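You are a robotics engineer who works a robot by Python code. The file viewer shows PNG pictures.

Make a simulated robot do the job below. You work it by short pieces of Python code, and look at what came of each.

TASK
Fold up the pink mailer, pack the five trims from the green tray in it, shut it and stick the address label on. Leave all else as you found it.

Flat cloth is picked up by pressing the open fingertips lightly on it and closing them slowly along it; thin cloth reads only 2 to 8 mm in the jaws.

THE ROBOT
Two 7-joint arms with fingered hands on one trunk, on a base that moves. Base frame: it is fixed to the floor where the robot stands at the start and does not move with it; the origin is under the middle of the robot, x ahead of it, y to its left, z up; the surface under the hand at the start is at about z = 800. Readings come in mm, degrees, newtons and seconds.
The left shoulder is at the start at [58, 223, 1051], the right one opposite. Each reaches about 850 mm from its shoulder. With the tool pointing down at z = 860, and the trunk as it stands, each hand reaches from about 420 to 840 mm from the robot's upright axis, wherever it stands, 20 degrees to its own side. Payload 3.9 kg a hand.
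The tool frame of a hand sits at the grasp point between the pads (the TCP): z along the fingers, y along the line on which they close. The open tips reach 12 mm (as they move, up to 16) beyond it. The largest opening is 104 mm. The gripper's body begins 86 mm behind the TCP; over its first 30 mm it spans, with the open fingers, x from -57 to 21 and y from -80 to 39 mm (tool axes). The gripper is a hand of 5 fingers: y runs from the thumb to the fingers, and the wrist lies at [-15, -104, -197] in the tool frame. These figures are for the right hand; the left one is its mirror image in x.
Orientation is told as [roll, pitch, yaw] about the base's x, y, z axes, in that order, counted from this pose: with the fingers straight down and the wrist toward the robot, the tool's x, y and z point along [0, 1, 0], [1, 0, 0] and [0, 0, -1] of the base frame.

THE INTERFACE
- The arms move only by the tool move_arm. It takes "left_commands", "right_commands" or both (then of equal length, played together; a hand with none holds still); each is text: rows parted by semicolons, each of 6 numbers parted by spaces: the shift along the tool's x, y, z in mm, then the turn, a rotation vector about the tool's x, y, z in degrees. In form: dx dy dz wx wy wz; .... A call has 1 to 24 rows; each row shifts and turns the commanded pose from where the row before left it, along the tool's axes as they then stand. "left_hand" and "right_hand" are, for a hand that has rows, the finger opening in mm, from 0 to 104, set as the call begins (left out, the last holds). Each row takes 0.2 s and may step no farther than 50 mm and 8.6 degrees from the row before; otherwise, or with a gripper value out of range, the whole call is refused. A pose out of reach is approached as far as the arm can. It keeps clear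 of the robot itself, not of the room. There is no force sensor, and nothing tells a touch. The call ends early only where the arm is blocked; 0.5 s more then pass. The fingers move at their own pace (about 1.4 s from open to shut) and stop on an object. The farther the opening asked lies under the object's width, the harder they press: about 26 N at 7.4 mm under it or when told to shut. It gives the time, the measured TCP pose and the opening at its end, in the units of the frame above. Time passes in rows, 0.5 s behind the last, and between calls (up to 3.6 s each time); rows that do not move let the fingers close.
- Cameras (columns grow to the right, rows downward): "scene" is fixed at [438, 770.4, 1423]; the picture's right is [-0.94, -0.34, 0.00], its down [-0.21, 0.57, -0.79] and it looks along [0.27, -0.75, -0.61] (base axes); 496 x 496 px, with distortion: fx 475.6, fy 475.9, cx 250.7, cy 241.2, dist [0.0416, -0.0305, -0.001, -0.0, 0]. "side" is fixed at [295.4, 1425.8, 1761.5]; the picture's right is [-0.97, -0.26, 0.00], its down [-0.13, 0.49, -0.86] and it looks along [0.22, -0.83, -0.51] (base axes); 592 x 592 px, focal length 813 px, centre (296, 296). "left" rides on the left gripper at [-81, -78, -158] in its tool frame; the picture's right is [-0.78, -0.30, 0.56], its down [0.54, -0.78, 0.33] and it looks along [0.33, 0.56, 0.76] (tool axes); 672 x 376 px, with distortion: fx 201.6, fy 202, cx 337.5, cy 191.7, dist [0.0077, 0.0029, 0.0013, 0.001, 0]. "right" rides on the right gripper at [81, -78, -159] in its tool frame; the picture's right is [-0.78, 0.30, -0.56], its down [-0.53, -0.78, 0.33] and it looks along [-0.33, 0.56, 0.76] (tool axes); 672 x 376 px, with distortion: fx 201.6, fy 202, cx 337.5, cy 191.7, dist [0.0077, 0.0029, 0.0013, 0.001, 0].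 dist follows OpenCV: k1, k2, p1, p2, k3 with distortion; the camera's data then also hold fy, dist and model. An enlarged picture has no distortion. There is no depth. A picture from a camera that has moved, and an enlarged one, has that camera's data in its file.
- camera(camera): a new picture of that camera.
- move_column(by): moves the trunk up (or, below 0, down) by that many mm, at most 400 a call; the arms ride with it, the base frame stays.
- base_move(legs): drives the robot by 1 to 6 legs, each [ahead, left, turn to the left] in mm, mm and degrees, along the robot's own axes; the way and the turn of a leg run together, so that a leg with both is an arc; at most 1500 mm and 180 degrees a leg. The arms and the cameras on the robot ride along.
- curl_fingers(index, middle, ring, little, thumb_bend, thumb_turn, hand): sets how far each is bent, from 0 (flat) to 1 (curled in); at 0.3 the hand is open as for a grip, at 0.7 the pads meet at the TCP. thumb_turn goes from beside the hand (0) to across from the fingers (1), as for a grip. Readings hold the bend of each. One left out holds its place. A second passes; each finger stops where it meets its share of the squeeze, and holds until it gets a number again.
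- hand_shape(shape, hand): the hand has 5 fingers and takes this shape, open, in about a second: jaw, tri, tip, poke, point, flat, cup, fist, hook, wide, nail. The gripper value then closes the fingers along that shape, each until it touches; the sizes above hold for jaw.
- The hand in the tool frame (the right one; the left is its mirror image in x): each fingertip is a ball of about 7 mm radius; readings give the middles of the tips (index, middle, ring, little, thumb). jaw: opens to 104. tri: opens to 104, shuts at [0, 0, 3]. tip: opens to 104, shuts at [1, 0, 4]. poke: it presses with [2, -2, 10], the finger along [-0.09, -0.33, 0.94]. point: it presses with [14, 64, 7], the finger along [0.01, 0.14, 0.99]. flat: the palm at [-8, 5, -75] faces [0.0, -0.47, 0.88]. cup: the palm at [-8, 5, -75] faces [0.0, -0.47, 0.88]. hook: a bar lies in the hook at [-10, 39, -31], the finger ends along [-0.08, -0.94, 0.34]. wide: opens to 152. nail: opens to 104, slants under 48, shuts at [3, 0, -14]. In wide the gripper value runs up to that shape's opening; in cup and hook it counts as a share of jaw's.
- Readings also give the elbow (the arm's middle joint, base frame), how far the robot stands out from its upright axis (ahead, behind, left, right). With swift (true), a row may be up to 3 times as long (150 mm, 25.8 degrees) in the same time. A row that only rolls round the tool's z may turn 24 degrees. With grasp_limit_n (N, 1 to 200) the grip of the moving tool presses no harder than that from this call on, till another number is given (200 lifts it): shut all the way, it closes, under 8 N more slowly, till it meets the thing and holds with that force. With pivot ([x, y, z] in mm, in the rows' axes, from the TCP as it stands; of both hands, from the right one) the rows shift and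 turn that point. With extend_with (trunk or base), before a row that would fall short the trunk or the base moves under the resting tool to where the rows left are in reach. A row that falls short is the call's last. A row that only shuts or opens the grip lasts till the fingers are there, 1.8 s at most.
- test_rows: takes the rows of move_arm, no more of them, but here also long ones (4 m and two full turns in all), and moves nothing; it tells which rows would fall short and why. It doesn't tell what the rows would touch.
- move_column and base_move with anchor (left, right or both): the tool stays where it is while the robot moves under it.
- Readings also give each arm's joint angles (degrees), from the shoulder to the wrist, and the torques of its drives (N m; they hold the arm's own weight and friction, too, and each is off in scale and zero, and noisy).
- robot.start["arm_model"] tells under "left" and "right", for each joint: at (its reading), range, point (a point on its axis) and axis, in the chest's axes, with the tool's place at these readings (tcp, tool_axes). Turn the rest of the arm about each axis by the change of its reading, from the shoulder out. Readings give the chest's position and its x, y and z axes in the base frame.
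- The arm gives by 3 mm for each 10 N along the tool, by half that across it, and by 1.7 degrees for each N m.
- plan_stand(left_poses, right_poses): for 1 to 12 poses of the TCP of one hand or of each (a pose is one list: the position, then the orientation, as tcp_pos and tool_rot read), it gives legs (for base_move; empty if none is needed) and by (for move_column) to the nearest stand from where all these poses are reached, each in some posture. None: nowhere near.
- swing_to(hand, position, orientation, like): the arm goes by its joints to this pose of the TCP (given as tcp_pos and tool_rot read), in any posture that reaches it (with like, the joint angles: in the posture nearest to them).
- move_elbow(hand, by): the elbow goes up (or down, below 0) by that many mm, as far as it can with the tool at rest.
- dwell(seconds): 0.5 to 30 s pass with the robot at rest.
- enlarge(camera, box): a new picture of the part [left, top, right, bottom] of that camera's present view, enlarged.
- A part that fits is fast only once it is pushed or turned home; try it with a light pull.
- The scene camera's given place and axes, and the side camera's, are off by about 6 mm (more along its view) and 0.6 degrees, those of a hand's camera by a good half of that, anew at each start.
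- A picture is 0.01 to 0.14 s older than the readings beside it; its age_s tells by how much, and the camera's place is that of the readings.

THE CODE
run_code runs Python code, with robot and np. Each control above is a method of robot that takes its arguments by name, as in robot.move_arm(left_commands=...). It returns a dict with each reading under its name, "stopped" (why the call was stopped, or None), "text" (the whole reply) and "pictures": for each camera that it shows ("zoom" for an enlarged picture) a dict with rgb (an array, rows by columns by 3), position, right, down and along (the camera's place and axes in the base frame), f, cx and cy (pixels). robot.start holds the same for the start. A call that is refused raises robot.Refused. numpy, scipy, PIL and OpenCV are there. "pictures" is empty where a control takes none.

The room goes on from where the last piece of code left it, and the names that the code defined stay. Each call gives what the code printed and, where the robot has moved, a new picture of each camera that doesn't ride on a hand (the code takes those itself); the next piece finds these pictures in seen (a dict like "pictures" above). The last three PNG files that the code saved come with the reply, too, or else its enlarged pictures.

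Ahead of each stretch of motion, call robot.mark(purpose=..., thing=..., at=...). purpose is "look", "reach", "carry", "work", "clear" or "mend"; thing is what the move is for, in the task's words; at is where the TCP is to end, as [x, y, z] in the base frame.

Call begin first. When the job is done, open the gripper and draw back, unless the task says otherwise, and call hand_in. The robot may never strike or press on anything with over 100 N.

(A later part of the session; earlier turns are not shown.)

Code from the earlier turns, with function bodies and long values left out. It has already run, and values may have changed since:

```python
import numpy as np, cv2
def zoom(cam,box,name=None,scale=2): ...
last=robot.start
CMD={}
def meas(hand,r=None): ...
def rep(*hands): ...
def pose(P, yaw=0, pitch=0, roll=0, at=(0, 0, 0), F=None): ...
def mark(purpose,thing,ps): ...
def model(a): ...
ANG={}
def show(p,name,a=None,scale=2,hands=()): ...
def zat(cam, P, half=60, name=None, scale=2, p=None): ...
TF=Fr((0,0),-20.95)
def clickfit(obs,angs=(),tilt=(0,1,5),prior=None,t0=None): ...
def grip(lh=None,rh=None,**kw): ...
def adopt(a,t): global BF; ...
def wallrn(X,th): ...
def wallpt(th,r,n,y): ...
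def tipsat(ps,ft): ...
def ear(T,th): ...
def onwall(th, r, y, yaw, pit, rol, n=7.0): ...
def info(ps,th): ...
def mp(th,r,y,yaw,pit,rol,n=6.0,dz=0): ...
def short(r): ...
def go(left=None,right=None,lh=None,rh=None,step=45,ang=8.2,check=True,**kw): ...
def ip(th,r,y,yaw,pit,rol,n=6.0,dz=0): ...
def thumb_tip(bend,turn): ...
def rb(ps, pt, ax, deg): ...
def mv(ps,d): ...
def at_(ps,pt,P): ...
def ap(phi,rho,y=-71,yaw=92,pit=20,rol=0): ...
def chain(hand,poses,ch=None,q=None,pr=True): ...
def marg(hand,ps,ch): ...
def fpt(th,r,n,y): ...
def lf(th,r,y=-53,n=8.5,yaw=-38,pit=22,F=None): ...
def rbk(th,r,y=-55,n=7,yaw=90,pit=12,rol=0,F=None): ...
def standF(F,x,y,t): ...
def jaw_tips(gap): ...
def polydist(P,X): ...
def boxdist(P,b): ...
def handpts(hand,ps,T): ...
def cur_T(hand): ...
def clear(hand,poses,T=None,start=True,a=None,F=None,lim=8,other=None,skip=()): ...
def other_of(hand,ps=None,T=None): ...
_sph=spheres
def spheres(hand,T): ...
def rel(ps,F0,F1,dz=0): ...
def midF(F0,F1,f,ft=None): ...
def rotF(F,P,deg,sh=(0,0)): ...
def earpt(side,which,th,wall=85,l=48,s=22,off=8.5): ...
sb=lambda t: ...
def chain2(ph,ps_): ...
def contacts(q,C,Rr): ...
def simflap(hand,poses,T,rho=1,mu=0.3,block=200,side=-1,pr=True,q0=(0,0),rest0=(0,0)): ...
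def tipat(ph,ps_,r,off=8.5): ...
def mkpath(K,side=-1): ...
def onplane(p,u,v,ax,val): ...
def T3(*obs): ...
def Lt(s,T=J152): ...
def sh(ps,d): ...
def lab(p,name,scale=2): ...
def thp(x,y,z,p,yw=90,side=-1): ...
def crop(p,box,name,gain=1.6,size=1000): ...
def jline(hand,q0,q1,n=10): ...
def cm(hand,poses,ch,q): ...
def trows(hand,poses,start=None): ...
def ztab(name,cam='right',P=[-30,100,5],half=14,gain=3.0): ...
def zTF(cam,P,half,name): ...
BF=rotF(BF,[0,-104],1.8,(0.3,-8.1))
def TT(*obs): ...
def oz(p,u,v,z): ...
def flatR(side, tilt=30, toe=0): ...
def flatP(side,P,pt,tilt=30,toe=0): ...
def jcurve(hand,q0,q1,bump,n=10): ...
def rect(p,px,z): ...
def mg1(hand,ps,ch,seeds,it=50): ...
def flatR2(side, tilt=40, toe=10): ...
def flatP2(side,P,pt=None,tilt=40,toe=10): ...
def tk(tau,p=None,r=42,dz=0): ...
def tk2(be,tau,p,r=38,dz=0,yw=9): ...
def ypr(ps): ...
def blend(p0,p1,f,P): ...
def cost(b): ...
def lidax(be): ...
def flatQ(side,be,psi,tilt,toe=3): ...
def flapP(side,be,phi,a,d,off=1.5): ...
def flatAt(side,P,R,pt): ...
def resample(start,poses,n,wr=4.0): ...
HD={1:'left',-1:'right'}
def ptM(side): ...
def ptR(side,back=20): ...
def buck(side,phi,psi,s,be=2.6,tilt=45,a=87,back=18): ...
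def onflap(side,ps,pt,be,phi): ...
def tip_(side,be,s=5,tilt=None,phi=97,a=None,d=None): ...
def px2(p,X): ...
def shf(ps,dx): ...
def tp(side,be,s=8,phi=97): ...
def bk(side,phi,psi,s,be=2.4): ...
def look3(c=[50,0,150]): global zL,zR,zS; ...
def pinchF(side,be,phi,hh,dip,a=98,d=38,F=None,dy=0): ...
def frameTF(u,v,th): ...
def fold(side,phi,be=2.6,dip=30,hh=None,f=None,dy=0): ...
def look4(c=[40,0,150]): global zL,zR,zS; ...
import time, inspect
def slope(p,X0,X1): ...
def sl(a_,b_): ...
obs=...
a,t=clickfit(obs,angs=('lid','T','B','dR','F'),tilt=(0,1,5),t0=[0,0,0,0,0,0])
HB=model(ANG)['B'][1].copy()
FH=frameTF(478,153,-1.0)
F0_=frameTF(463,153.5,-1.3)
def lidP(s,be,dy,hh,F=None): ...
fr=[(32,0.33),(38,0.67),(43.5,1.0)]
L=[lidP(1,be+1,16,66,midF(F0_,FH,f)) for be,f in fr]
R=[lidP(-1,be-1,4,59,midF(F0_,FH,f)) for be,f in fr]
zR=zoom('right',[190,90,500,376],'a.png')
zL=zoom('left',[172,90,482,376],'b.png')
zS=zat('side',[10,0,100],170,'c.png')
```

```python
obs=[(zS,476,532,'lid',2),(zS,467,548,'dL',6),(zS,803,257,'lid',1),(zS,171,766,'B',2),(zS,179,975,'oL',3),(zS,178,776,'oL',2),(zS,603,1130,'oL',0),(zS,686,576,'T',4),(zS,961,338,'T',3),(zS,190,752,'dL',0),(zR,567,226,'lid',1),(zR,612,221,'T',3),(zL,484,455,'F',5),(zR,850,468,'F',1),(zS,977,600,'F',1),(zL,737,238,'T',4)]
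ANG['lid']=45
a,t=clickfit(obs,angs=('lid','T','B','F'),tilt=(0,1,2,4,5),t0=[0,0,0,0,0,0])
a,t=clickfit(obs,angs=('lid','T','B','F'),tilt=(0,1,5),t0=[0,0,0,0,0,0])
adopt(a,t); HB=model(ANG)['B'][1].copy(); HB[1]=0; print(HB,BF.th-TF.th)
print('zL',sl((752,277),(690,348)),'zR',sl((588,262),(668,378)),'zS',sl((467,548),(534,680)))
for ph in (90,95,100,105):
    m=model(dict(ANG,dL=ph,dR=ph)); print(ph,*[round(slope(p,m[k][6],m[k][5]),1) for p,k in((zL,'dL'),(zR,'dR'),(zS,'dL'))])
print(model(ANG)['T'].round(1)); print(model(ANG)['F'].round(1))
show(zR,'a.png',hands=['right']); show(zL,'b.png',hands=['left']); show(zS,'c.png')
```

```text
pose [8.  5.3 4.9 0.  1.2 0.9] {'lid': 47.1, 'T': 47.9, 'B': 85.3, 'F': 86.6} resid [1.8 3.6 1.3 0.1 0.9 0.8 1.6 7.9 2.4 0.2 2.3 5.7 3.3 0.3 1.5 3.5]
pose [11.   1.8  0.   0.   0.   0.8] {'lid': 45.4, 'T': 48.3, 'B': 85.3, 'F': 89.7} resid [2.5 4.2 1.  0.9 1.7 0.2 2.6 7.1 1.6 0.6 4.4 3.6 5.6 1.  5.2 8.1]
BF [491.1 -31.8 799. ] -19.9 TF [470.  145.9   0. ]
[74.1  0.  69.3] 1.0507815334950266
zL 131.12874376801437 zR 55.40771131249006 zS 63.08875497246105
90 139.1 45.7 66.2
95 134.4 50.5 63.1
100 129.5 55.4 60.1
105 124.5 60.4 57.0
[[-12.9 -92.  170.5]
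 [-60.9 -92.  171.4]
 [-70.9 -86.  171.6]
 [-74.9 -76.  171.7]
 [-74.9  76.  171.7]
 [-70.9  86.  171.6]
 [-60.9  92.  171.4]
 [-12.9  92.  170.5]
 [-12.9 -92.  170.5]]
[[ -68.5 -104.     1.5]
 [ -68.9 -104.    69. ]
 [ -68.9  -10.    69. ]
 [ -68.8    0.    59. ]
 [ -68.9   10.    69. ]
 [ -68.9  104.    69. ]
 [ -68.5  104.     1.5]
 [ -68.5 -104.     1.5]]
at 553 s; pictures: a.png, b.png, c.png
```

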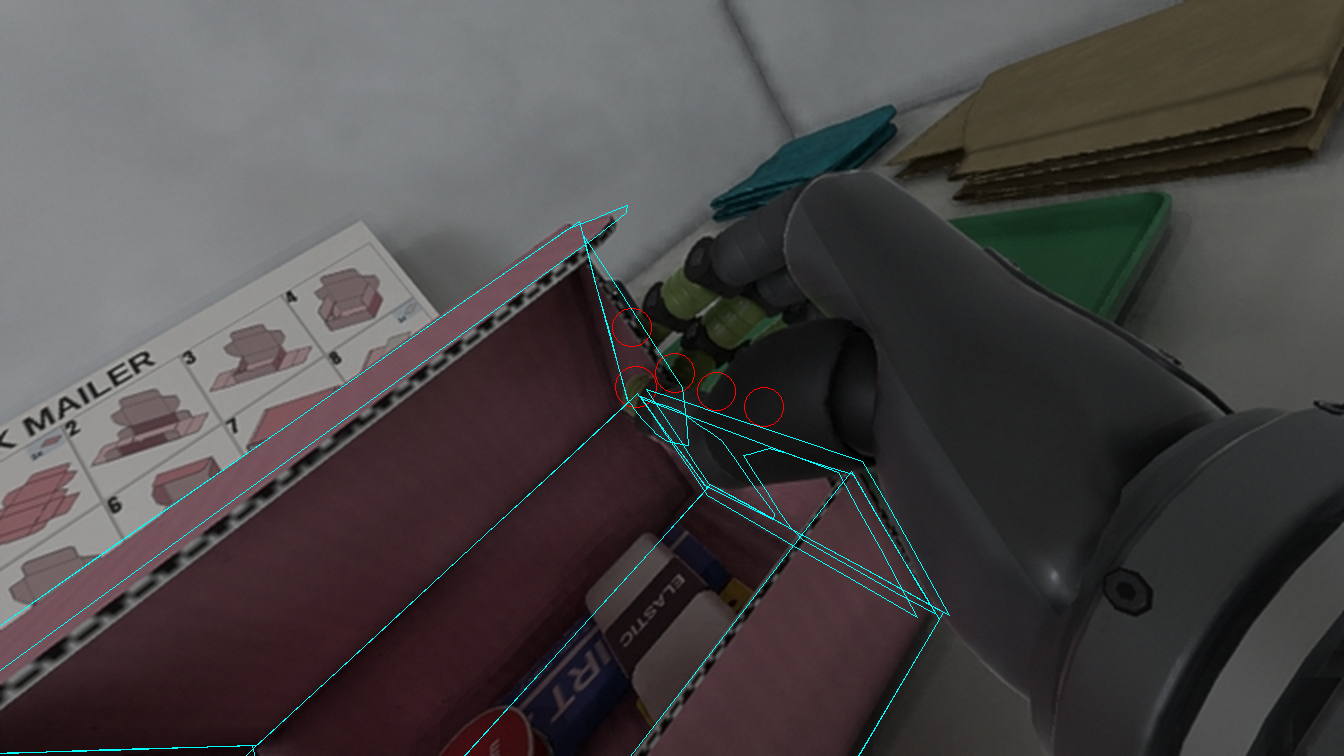

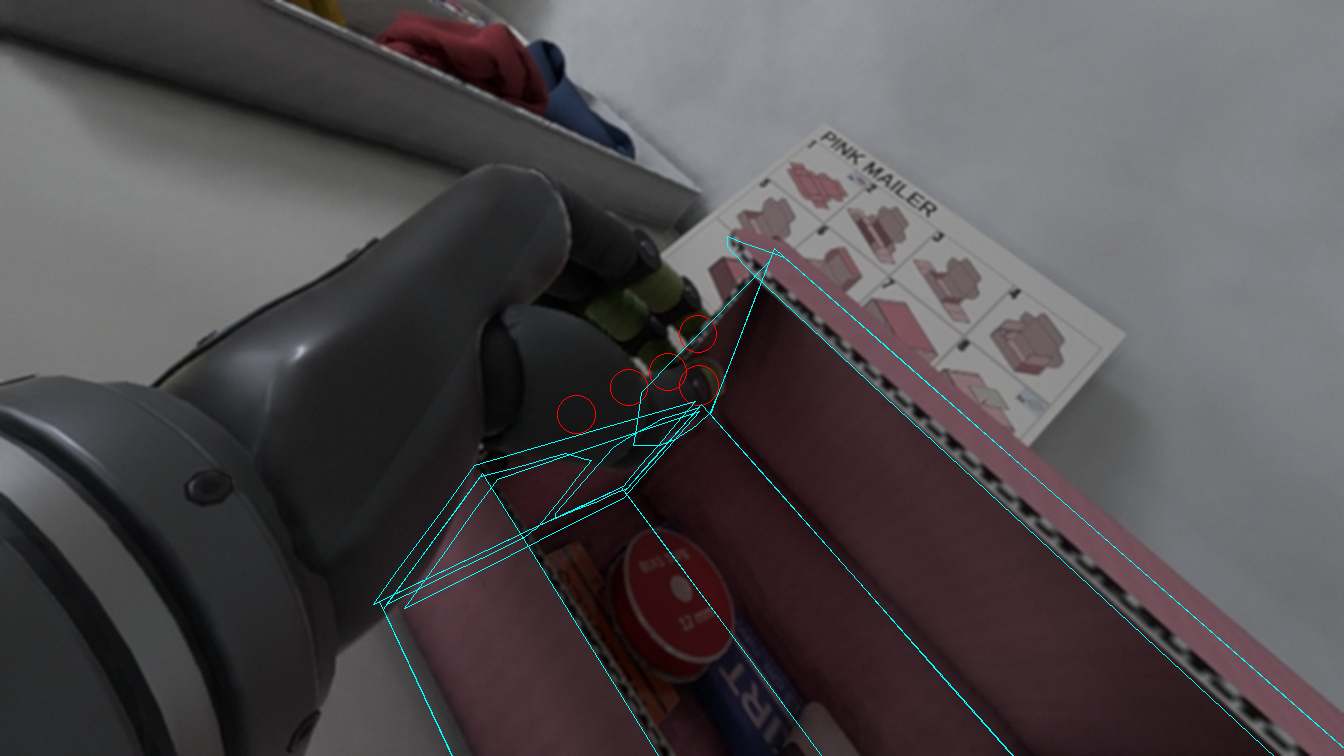

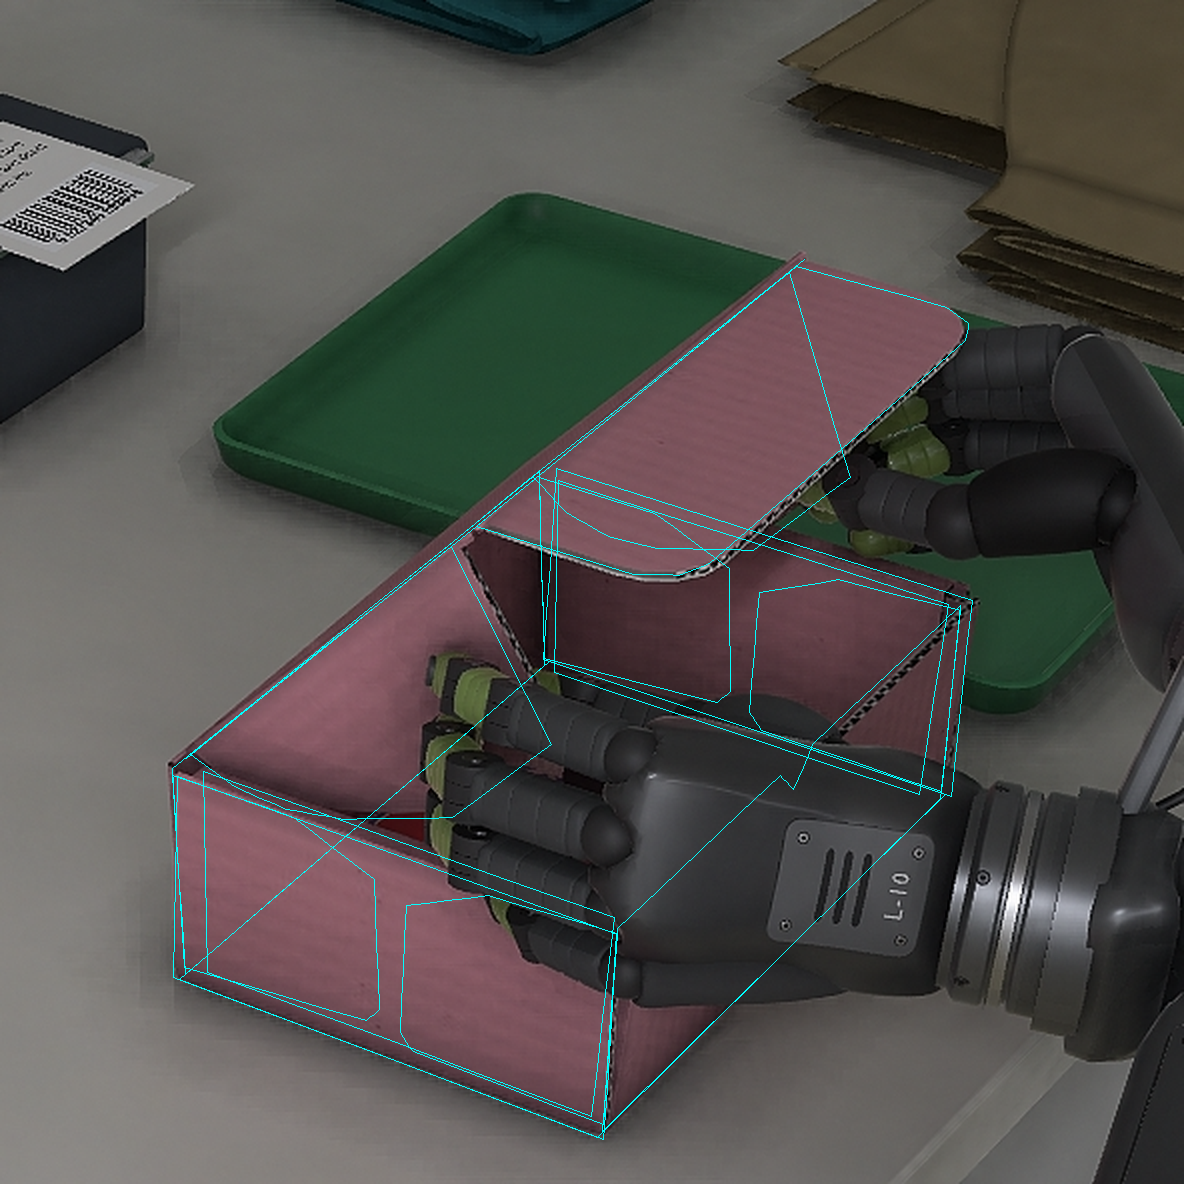

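```python
def ob(p,u,v,z): return onplane(p,u,v,2,z).round(1)
for z in (12,20): print('needles back edge',z,ob(zL,580,543,z),ob(zL,680,708,z),'left end',ob(zL,547,553,z))
for z in (20,30): print('pins',z,ob(zR,735,578,z),ob(zR,752,595,z),ob(zR,637,700,z))
for z in (30,40): print('elastic',z,ob(zR,648,535,z),ob(zR,588,590,z),ob(zR,733,612,z),'tape',ob(zL,680,590,z))
def cornerP(be,tau,c=75,r=40,y0=-2,pf=0,pt=0,lift=0,F=None,gap=None):
    F=F or BF; A_,D_=lidax(be); t_,n2=lidax(be+tau)
    Pf=HB+(133.5-c)*A_-(8.5-pf)*D_; Pt=HB+133.5*A_+r*t_-(8.5-pt)*n2
    d=Pf-Pt; L_=np.linalg.norm(d)
    gs=np.arange(30,104.5,0.5); ds=[np.linalg.norm((jaw_tips(g)[:2].mean(0)-jaw_tips(g)[4])[1:]) for g in gs]
    g=float(np.interp(L_,ds,gs)) if gap is None else gap; T=jaw_tips(g); v=T[:2].mean(0)-T[4]
    pitch=np.degrees(np.arctan2(d[2],d[0])+np.arctan2(v[2],v[1]))
    ps=pose((Pf+Pt)/2+[0,y0,0],0,pitch,0,at=np.r_[0,((T[:2].mean(0)+T[4])/2)[1:]],F=F)
    return (ps[0]-lift*ps[1][:,2],ps[1]),round(g,1),round(pitch,1)
st=[(41,49),(50,52),(54,70),(58,88),(62,104),(69,99)]
for be,tau in st:
    ps,g,pi=cornerP(be,tau); A_,D_=lidax(be); t_,_=lidax(be+tau)
    print(be,tau,g,pi,BF.l(ps[0]).round(),'tips',BF.l(ps[0]+jaw_tips(g)@ps[1].T)[[0,1,4]].round().tolist(),'tucktip',(HB+133.5*A_+62*t_).round())
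q=np.array([30,20,-40,90,0,-80,30.])
for q0 in (q,np.array([30,20,-40,90,-150,80,-150.])):
    chain('right',[cornerP(*s)[0] for s in st],q=q0); print()
```

```text
needles back edge 12 [ 8.7 88.2 12. ] [ 4.1 15.4 12. ] left end [-9.5 91.3 12. ]
needles back edge 20 [ 0.2 85.9 20. ] [-4.2 16.3 20. ] left end [-17.2  88.9  20. ]
pins 20 [ -7.7 -70.7  20. ] [-19.5 -69.5  20. ] [ -7.8 -17.   20. ]
pins 30 [-18.3 -68.3  30. ] [-29.4 -67.2  30. ] [-18.4 -17.8  30. ]
elastic 30 [ 39. -60.  30.] [ 43.9 -26.   30. ] [-27.4 -58.7  30. ] tape [21.4 45.3 30. ]
elastic 40 [ 24.8 -58.1  40. ] [ 29.4 -26.4  40. ] [-37.4 -57.   40. ] tape [ 8.8 44.7 40. ]
41 49 97.5 -31.1 [ -4.  -2. 151.] tips [[42.0, 4.0, 119.0], [42.0, -13.0, 119.0], [-53.0, -2.0, 179.0]] tucktip [-75.   0. 170.]
50 52 96.7 -21.1 [-16.  -2. 137.] tips [[35.0, 4.0, 114.0], [35.0, -13.0, 113.0], [-69.0, -2.0, 155.0]] tucktip [-89.   0. 142.]
54 70 90.5 -11.1 [-19.  -2. 124.] tips [[32.0, 4.0, 111.0], [32.0, -13.0, 110.0], [-72.0, -2.0, 132.0]] tucktip [-85.   0. 113.]
58 88 82.0 -1.5 [-19.  -2. 113.] tips [[29.0, 4.0, 108.0], [29.0, -13.0, 107.0], [-69.0, -2.0, 112.0]] tucktip [-74.   0.  89.]
62 104 72.8 6.8 [-18.  -2. 103.] tips [[27.0, 4.0, 104.0], [26.0, -13.0, 104.0], [-62.0, -2.0, 95.0]] tucktip [-59.   0.  72.]
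69 99 75.8 12.5 [-23.  -2.  92.] tips [[23.0, 4.0, 98.0], [22.0, -13.0, 98.0], [-67.0, -2.0, 80.0]] tucktip [-63.   0.  56.]
r tcp [ -4.  -2. 151.] wrist [  9. -17. 373.] elb [-151. -268.  315.] [ 95.   6. -78.  70.  80. -99.  60.] e 0.0 mg 16
r tcp [-16.  -2. 137.] wrist [-42. -17. 358.] elb [-158. -297.  354.] [103.  11. -92.  85.  82. -85.  72.] e 0.0 mg 30
r tcp [-19.  -2. 124.] wrist [-83. -17. 338.] elb [-161. -309.  357.] [104.  13. -95.  95.  72. -82.  82.] e 0.0 mg 33
r tcp [-19.  -2. 113.] wrist [-118.  -17.  312.] elb [-161. -315.  345.] [102.  14. -97. 103.  59. -82.  90.] e 0.0 mg 33
r tcp [-18.  -2. 103.] wrist [-144.  -17.  286.] elb [-160. -317.  325.] [ 98.  14. -98. 108.  46. -85.  96.] e 0.0 mg 30
r tcp [-23.  -2.  92.] wrist [-167.  -17.  262.] elb [-159. -317.  302.] [ 94.  14. -98. 112.  36. -89.  99.] e 0.0 mg 26

r tcp [ -4.  -2. 151.] wrist [  9. -17. 373.] elb [-154. -272.  353.] [ 102.    6.  -90.   70.  -89.   91. -119.] e 0.0 mg 24
r tcp [-16.  -2. 137.] wrist [-42. -17. 358.] elb [-162. -295.  379.] [ 108.   10.  -98.   85.  -92.   80. -108.] e 0.0 mg 33
r tcp [-19.  -2. 124.] wrist [-83. -17. 338.] elb [-165. -305.  385.] [ 109.   12. -102.   95. -103.   76.  -97.] e 0.0 mg 35
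r tcp [-19.  -2. 113.] wrist [-118.  -17.  312.] elb [-165. -307.  385.] [ 109.   13. -105.  103. -116.   75.  -86.] e 0.0 mg 36
r tcp [-18.  -2. 103.] wrist [-144.  -17.  286.] elb [-164. -303.  383.] [ 109.   12. -109.  108. -127.   76.  -76.] e 0.0 mg 35
r tcp [-23.  -2.  92.] wrist [-167.  -17.  262.] elb [-162. -295.  382.] [ 109.   10. -113.  112. -135.   79.  -69.] e 0.0 mg 29
at 553 s; pictures: none, as the robot has not moved
```

```python
print(set(_sph('right',jaw_tips(30))[2]))
relL=sh(CMD['left'],[0,8,1]); relR=sh(CMD['right'],[0,-14,0])
G0,g0,_=cornerP(42,49,lift=30)
W1=sh(relR,[-46,-4,10]); W2=blend(W1,G0,0.12,[-80,-150,140])
W3=blend(W1,G0,0.45,[-60,-185,200]); W4=blend(W1,G0,0.8,[-10,-120,225]); W5=blend(W1,G0,1.0,[18,-25,200])
a_=dict(ANG,dL=89,dR=89)
oL=other_of('left',sh(meas('left'),[0,3,0]))
clear('right',[W1,W2],T=32,start=relR,a=a_,lim=15,other=oL)
clear('right',[W3,W4,W5,G0],T=98,start=W2,a=a_,lim=20,other=oL)
path=[relR,W1,W2]+resample(W2,[W3,W4,W5,G0],16)
chain('right',path)
trows('right',path+[cornerP(*s)[0] for s in st[1:]][:5])
```

```text
{np.str_('ring'), np.str_('middle'), np.str_('little'), np.str_('palm'), np.str_('wrist'), np.str_('cam'), np.str_('thumb'), np.str_('index')}
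  r 0 [-64. -99. 125.] {'dR': (7, 'index')}
  r 1 [ -80. -150.  140.] {}
  r 0 [ -60. -185.  200.] {}
  r 1 [ -10. -120.  225.] {}
  r 2 [ 18. -25. 200.] {}
  r 3 [ 10.  -2. 176.] {}
r tcp [-18. -95. 115.] wrist [-239.  -70.  100.] elb [-427. -281.   -9.] [ 12.   9. -47. 118. -70. -66. 132.] e 0.0 mg 26
r tcp [-64. -99. 125.] wrist [-285.  -74.  110.] elb [-482. -268.  -15.] [  2.   7. -45. 126. -76. -63. 127.] e 0.0 mg 18
r tcp [ -80. -150.  140.] wrist [-302. -152.  164.] elb [-500. -303.   -9.] [ -1.  13. -33. 142. -47. -62. 100.] e 0.0 mg 2
r tcp [ -76. -157.  152.] wrist [-294. -172.  197.] elb [-471. -305.   -9.] [  4.  13. -29. 144. -32. -69.  87.] e 11.8 mg 0
r tcp [ -72. -164.  163.] wrist [-283. -190.  231.] elb [-433. -309.   -5.] [ 11.  13. -24. 144. -18. -79.  77.] e 29.2 mg 0
r tcp [ -68. -170.  175.] wrist [-270. -206.  264.] elb [-386. -323.    8.] [ 19.  15. -20. 144.  -6. -90.  71.] e 28.3 mg 0
r tcp [ -64. -177.  187.] wrist [-254. -221.  296.] elb [-337. -373.   47.] [ 31.  24. -20. 144.   9. -99.  76.] e 12.7 mg 0
r tcp [ -61. -184.  198.] wrist [-236. -234.  328.] elb [-307. -464.  144.] [ 49.  43. -32. 142.  29. -97.  93.] e 0.0 mg 2
r tcp [ -52. -175.  204.] wrist [-211. -229.  351.] elb [-289. -495.  230.] [ 70.  51. -51. 137.  43. -90. 100.] e 0.0 mg 7
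r tcp [ -43. -163.  208.] wrist [-184. -219.  373.] elb [-273. -495.  285.] [ 86.  52. -66. 131.  54. -86. 100.] e 0.0 mg 13
r tcp [ -34. -152.  213.] wrist [-155. -207.  392.] elb [-259. -484.  325.] [ 97.  49. -76. 124.  64. -82.  96.] e 0.0 mg 20
r tcp [ -25. -140.  217.] wrist [-125. -193.  410.] elb [-244. -466.  354.] [104.  44. -82. 116.  72. -81.  90.] e 0.0 mg 28
r tcp [ -16. -128.  222.] wrist [ -95. -177.  425.] elb [-229. -444.  375.] [108.  39. -86. 108.  80. -81.  83.] e 0.0 mg 34
r tcp [  -8. -114.  223.] wrist [ -66. -157.  435.] elb [-213. -418.  388.] [111.  34. -88.  99.  86. -83.  76.] e 0.0 mg 32
r tcp [ -1. -91. 217.] wrist [ -42. -128.  434.] elb [-196. -386.  394.] [111.  27. -90.  92.  90. -84.  71.] e 0.0 mg 31
r tcp [  5. -69. 211.] wrist [-18. -99. 431.] elb [-182. -352.  396.] [111.  21. -91.  84.  93. -86.  66.] e 0.0 mg 29
r tcp [ 12. -46. 206.] wrist [  5. -69. 428.] elb [-170. -314.  396.] [110.  14. -92.  75.  96. -88.  61.] e 0.0 mg 27
r tcp [ 17. -24. 198.] wrist [ 26. -39. 421.] elb [-161. -274.  391.] [109.   7. -93.  65.  97. -91.  55.] e 0.0 mg 24
r tcp [ 10.  -2. 176.] wrist [ 19. -17. 398.] elb [-158. -263.  378.] [107.   5. -93.  66.  96. -89.  58.] e 0.0 mg 26
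right hand would fall short: row 4, 5, 6, 7, 8, 9, 10, 11, 12, 13 (row 4: joint 4 at its end (1 is at the shoulder); short by 7.0 mm and 3.0 degrees; another posture of the arm reaches the last pose; with extend_with the robot looks for a place from which the rows are in reach)
right fingertips at the last pose, as now bent (base frame): [[486.0, -24.0, 887.0], [471.0, -37.0, 889.0], [465.0, -53.0, 892.0], [456.0, -66.0, 902.0], [464.0, -23.0, 885.0]]
at 553 s; pictures: scene, side
```

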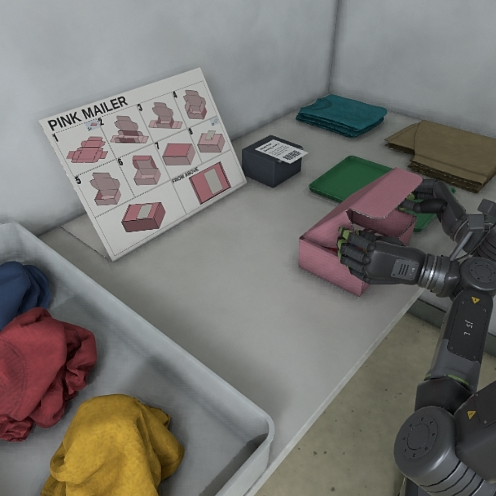

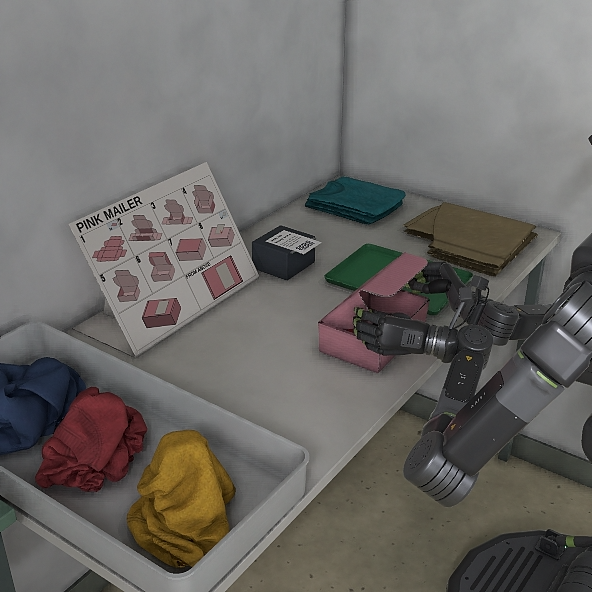

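```python
W1=sh(relR,[-44,-6,8]); W2=blend(W1,G0,0.05,[-55,-150,128])
W3=blend(W1,G0,0.25,[-5,-190,150]); W3b=blend(W1,G0,0.55,[25,-175,190]); W4=blend(W1,G0,0.82,[25,-110,212]); W5=blend(W1,G0,0.98,[18,-30,198])
clear('right',[W1,W2],T=32,start=relR,a=a_,lim=15,other=oL)
clear('right',[W3],T=32,start=W2,a=a_,lim=20,other=oL)
clear('right',[W3b,W4,W5,G0],T=98,start=W3,a=a_,lim=20,other=oL)
path=[relR,W1,W2]+resample(W2,[W3,W3b,W4,W5,G0],16)
chain('right',path)
trows('right',path+[cornerP(*s)[0] for s in st[1:]][:5])
```

```text
r 0 [ -62. -101.  123.] {'dR': (8, 'index')}
  r 1 [ -55. -150.  128.] {}
  r 0 [  -5. -190.  150.] {}
  r 0 [  25. -175.  190.] {}
  r 1 [  25. -110.  212.] {}
  r 2 [ 18. -30. 198.] {}
  r 3 [ 10.  -2. 176.] {}
r tcp [-18. -95. 115.] wrist [-239.  -70.  100.] elb [-427. -281.   -9.] [ 12.   9. -47. 118. -70. -66. 132.] e 0.0 mg 26
r tcp [ -62. -101.  123.] wrist [-283.  -76.  108.] elb [-482. -269.  -15.] [  2.   8. -45. 125. -75. -63. 128.] e 0.0 mg 19
r tcp [ -55. -150.  128.] wrist [-278. -137.  129.] elb [-500. -288.  -12.] [ -1.  10. -33. 133. -59. -55. 115.] e 0.0 mg 11
r tcp [ -40. -162.  135.] wrist [-262. -162.  156.] elb [-477. -297.  -11.] [  3.  12. -28. 135. -42. -58. 100.] e 0.0 mg 9
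r tcp [ -25. -174.  141.] wrist [-244. -187.  182.] elb [-444. -315.   -6.] [  9.  14. -24. 136. -27. -63.  90.] e 0.0 mg 8
r tcp [ -10. -186.  148.] wrist [-223. -210.  209.] elb [-409. -335.    6.] [ 15.  17. -20. 136. -13. -70.  82.] e 0.0 mg 8
r tcp [  -0. -188.  156.] wrist [-204. -222.  240.] elb [-371. -353.   23.] [ 23.  20. -19. 134.  -2. -78.  77.] e 0.0 mg 10
r tcp [   7. -184.  166.] wrist [-185. -227.  272.] elb [-330. -379.   55.] [ 33.  25. -22. 131.   9. -86.  76.] e 0.0 mg 13
r tcp [  14. -181.  175.] wrist [-162. -230.  304.] elb [-295. -421.  109.] [ 45.  33. -30. 127.  22. -89.  81.] e 0.0 mg 17
r tcp [  21. -177.  185.] wrist [-137. -231.  333.] elb [-269. -457.  182.] [ 61.  42. -43. 122.  37. -87.  86.] e 0.0 mg 22
r tcp [  25. -168.  192.] wrist [-112. -224.  359.] elb [-252. -468.  246.] [ 77.  44. -58. 116.  50. -83.  87.] e 0.0 mg 28
r tcp [  25. -153.  198.] wrist [ -92. -208.  380.] elb [-236. -461.  296.] [ 90.  43. -71. 110.  60. -81.  85.] e 0.0 mg 34
r tcp [  25. -137.  203.] wrist [ -70. -189.  398.] elb [-221. -443.  334.] [ 99.  39. -79. 104.  70. -80.  81.] e 0.0 mg 35
r tcp [  25. -121.  208.] wrist [ -47. -168.  414.] elb [-208. -419.  361.] [105.  34. -85.  97.  79. -81.  75.] e 0.0 mg 34
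r tcp [  24. -102.  211.] wrist [ -25. -143.  424.] elb [-194. -391.  378.] [108.  28. -88.  89.  85. -83.  70.] e 0.0 mg 32
r tcp [ 22. -77. 206.] wrist [ -10. -111.  425.] elb [-181. -358.  386.] [109.  22. -90.  83.  90. -85.  66.] e 0.0 mg 30
r tcp [ 20. -52. 202.] wrist [  6. -79. 423.] elb [-170. -323.  390.] [109.  16. -91.  76.  93. -87.  62.] e 0.0 mg 28
r tcp [ 17. -27. 196.] wrist [ 20. -46. 418.] elb [-162. -286.  389.] [109.   9. -92.  68.  96. -90.  57.] e 0.0 mg 25
r tcp [ 10.  -2. 176.] wrist [ 19. -17. 398.] elb [-158. -263.  378.] [107.   5. -93.  66.  96. -90.  58.] e 0.0 mg 25
every row is in reach
right fingertips at the last pose, as now bent (base frame): [[486.0, -24.0, 887.0], [471.0, -37.0, 889.0], [465.0, -53.0, 892.0], [456.0, -66.0, 902.0], [464.0, -23.0, 885.0]]
at 553 s; pictures: scene, side
```

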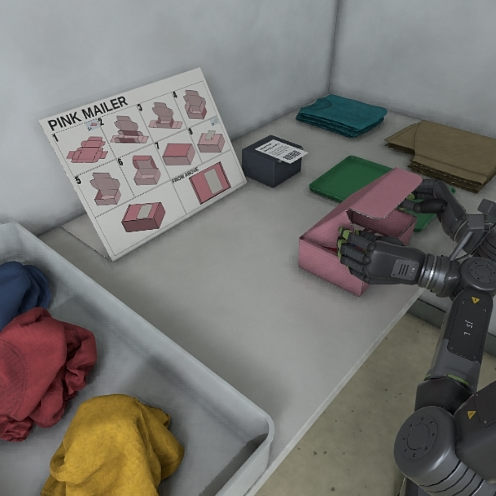

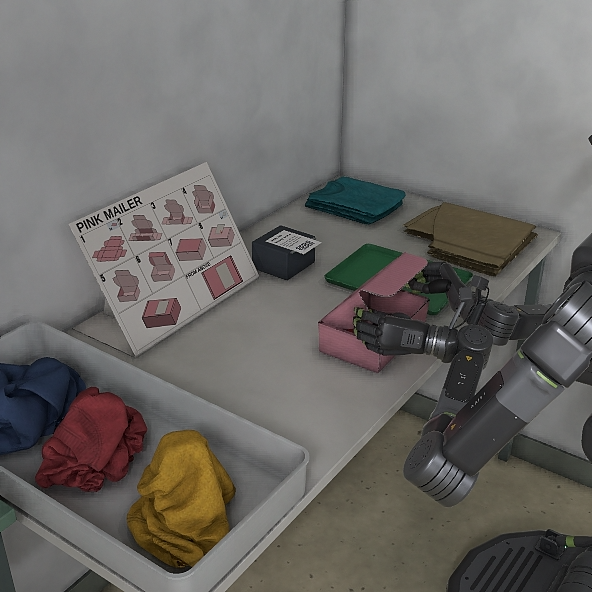

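```python
mark('work','pink mailer dust flaps',relR)
print(go(left=[relL],right=[relR],step=5))
rep()
zR=zoom('right',[190,90,500,376],'a.png'); zS=zat('side',[10,0,100],170,'c.png')
```

```text
True
left t 554.5 box [-15.   95.6 116.1] ypr [ 71.2  16.4 -82.8] err [-1.5  2.8  3.7] 1.1 gap 1.7 bend [0.67, 0.7, 0.7, 0.72, 0.69, 1.0]
   tips [ -8.1 101.6 123.6] [ -9.1 102.3 105.9] [-14.  110.5  92.8] [-27.1 114.9  76.4] [-14.1  90.3 114.3] 
   q [ 31.3  30.9 -67.3 122.4 -58.9 -94.6 150.9] elb [-317.5  351.    55.1]
right t 554.5 box [-17.5 -98.4 114.2] ypr [-69.   20.2  79.1] err [ 0.3 -3.  -0.6] 0.8 gap 2.1 bend [0.67, 0.72, 0.71, 0.71, 0.69, 1.0]
   tips [  -9.7 -102.2  124.3] [ -15.7 -104.7  106.1] [ -17.8 -113.9   89.9] [ -30.1 -120.5   78.3] [-18.7 -91.2 110.8] 
   q [ 27.4  19.5 -63.5 117.5 -62.6 -85.1 139.9] elb [-353.4 -336.7   24.3]
at 554 s; pictures: scene, side, a.png, c.png
```

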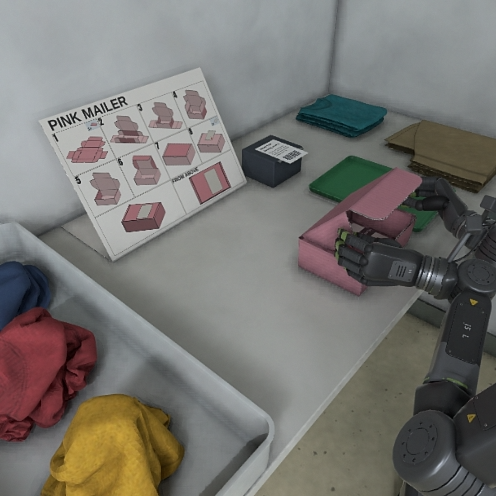

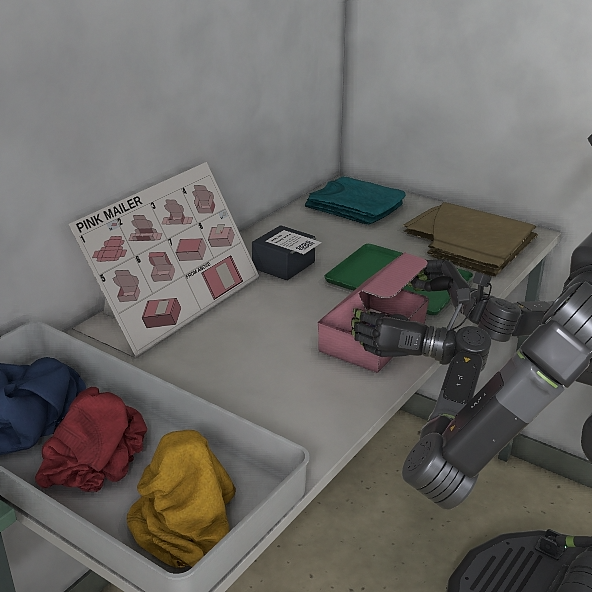

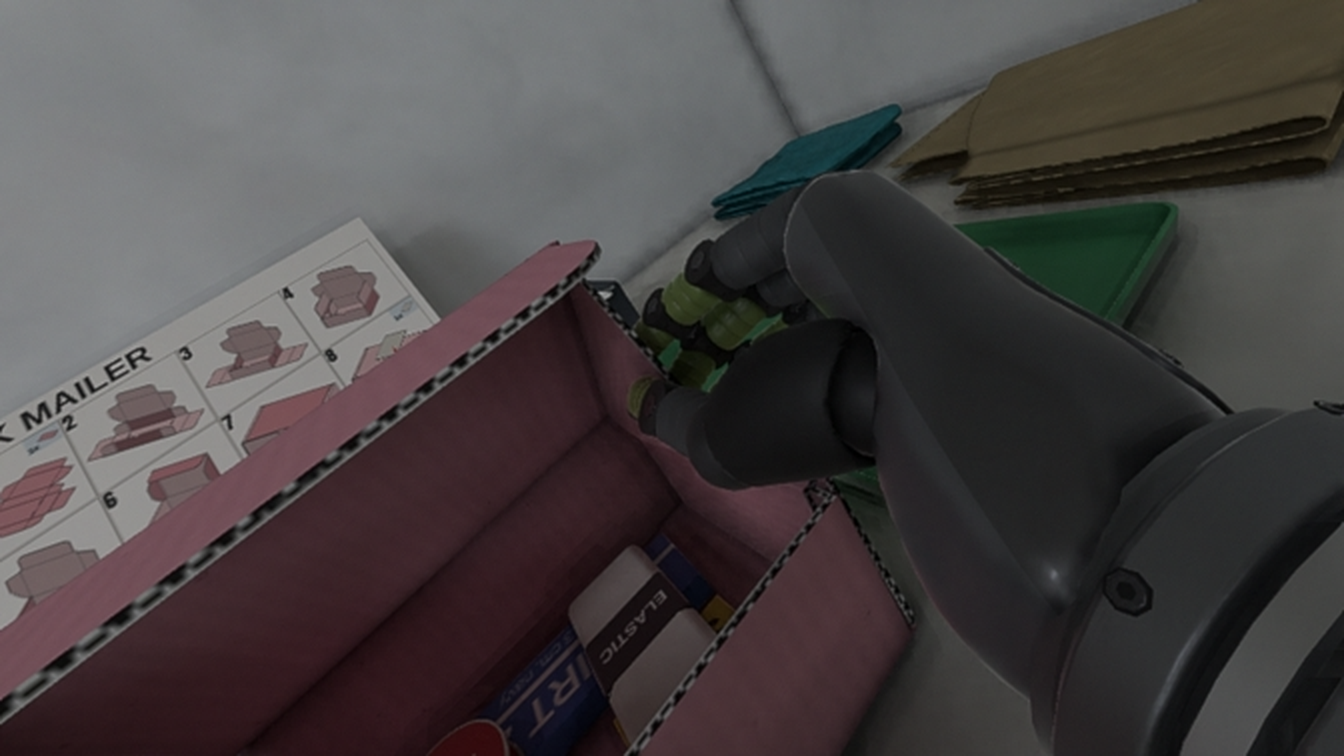

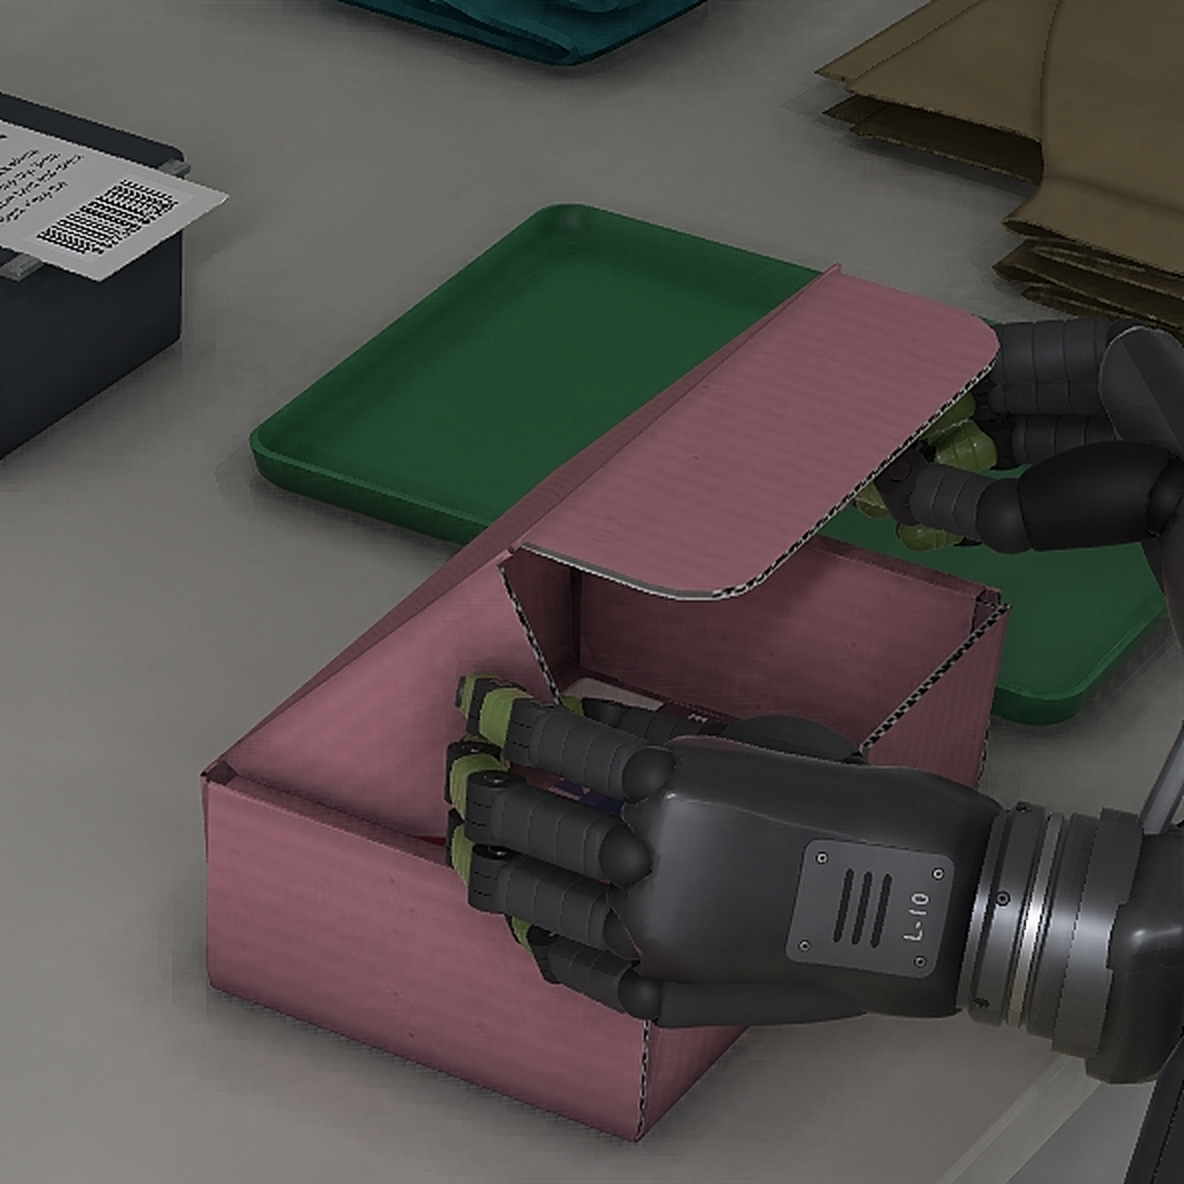

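```python
mark('clear','pink mailer dust flap',W2)
grip(rh=34)
print(go(right=[W1,W2],step=22))
rep()
zR=zoom('right',[130,90,480,376],'a.png'); zL=zoom('left',[172,90,482,376],'b.png'); zS=zat('side',[10,0,100],170,'c.png')
```

```text
True
left t 558.8 box [-15.5  94.3 116.8] ypr [ 70.8  16.4 -82.6] err [-2.   1.4  4.4] 0.8 gap 0.0 bend [0.67, 0.7, 0.7, 0.72, 0.7, 1.0]
   tips [ -8.1 100.1 124. ] [ -9.  101.  106.8] [-14.5 109.1  93.5] [-27.5 113.7  77.2] [-15.3  87.2 114.1] 
   q [ 31.3  30.8 -67.4 122.3 -58.6 -94.3 150.8] elb [-317.5  351.    55.1]
right t 558.8 box [ -55.4 -147.3  126.3] ypr [-63.4  20.9  73.7] err [-0.4  2.7 -1.7] 0.2 gap 35.6 bend [0.57, 0.57, 0.57, 0.57, 0.55, 1.0]
   tips [ -41.2 -162.9  138.8] [ -43.  -170.6  124. ] [ -47.2 -180.8  110.2] [ -59.  -192.4  100.4] [ -63.5 -126.   116.8] 
   q [ 24.2  32.6 -61.4 132.6 -54.7 -84.7 134.8] elb [-381.9 -409.4   41.7]
at 559 s; pictures: scene, side, a.png, b.png, c.png
```

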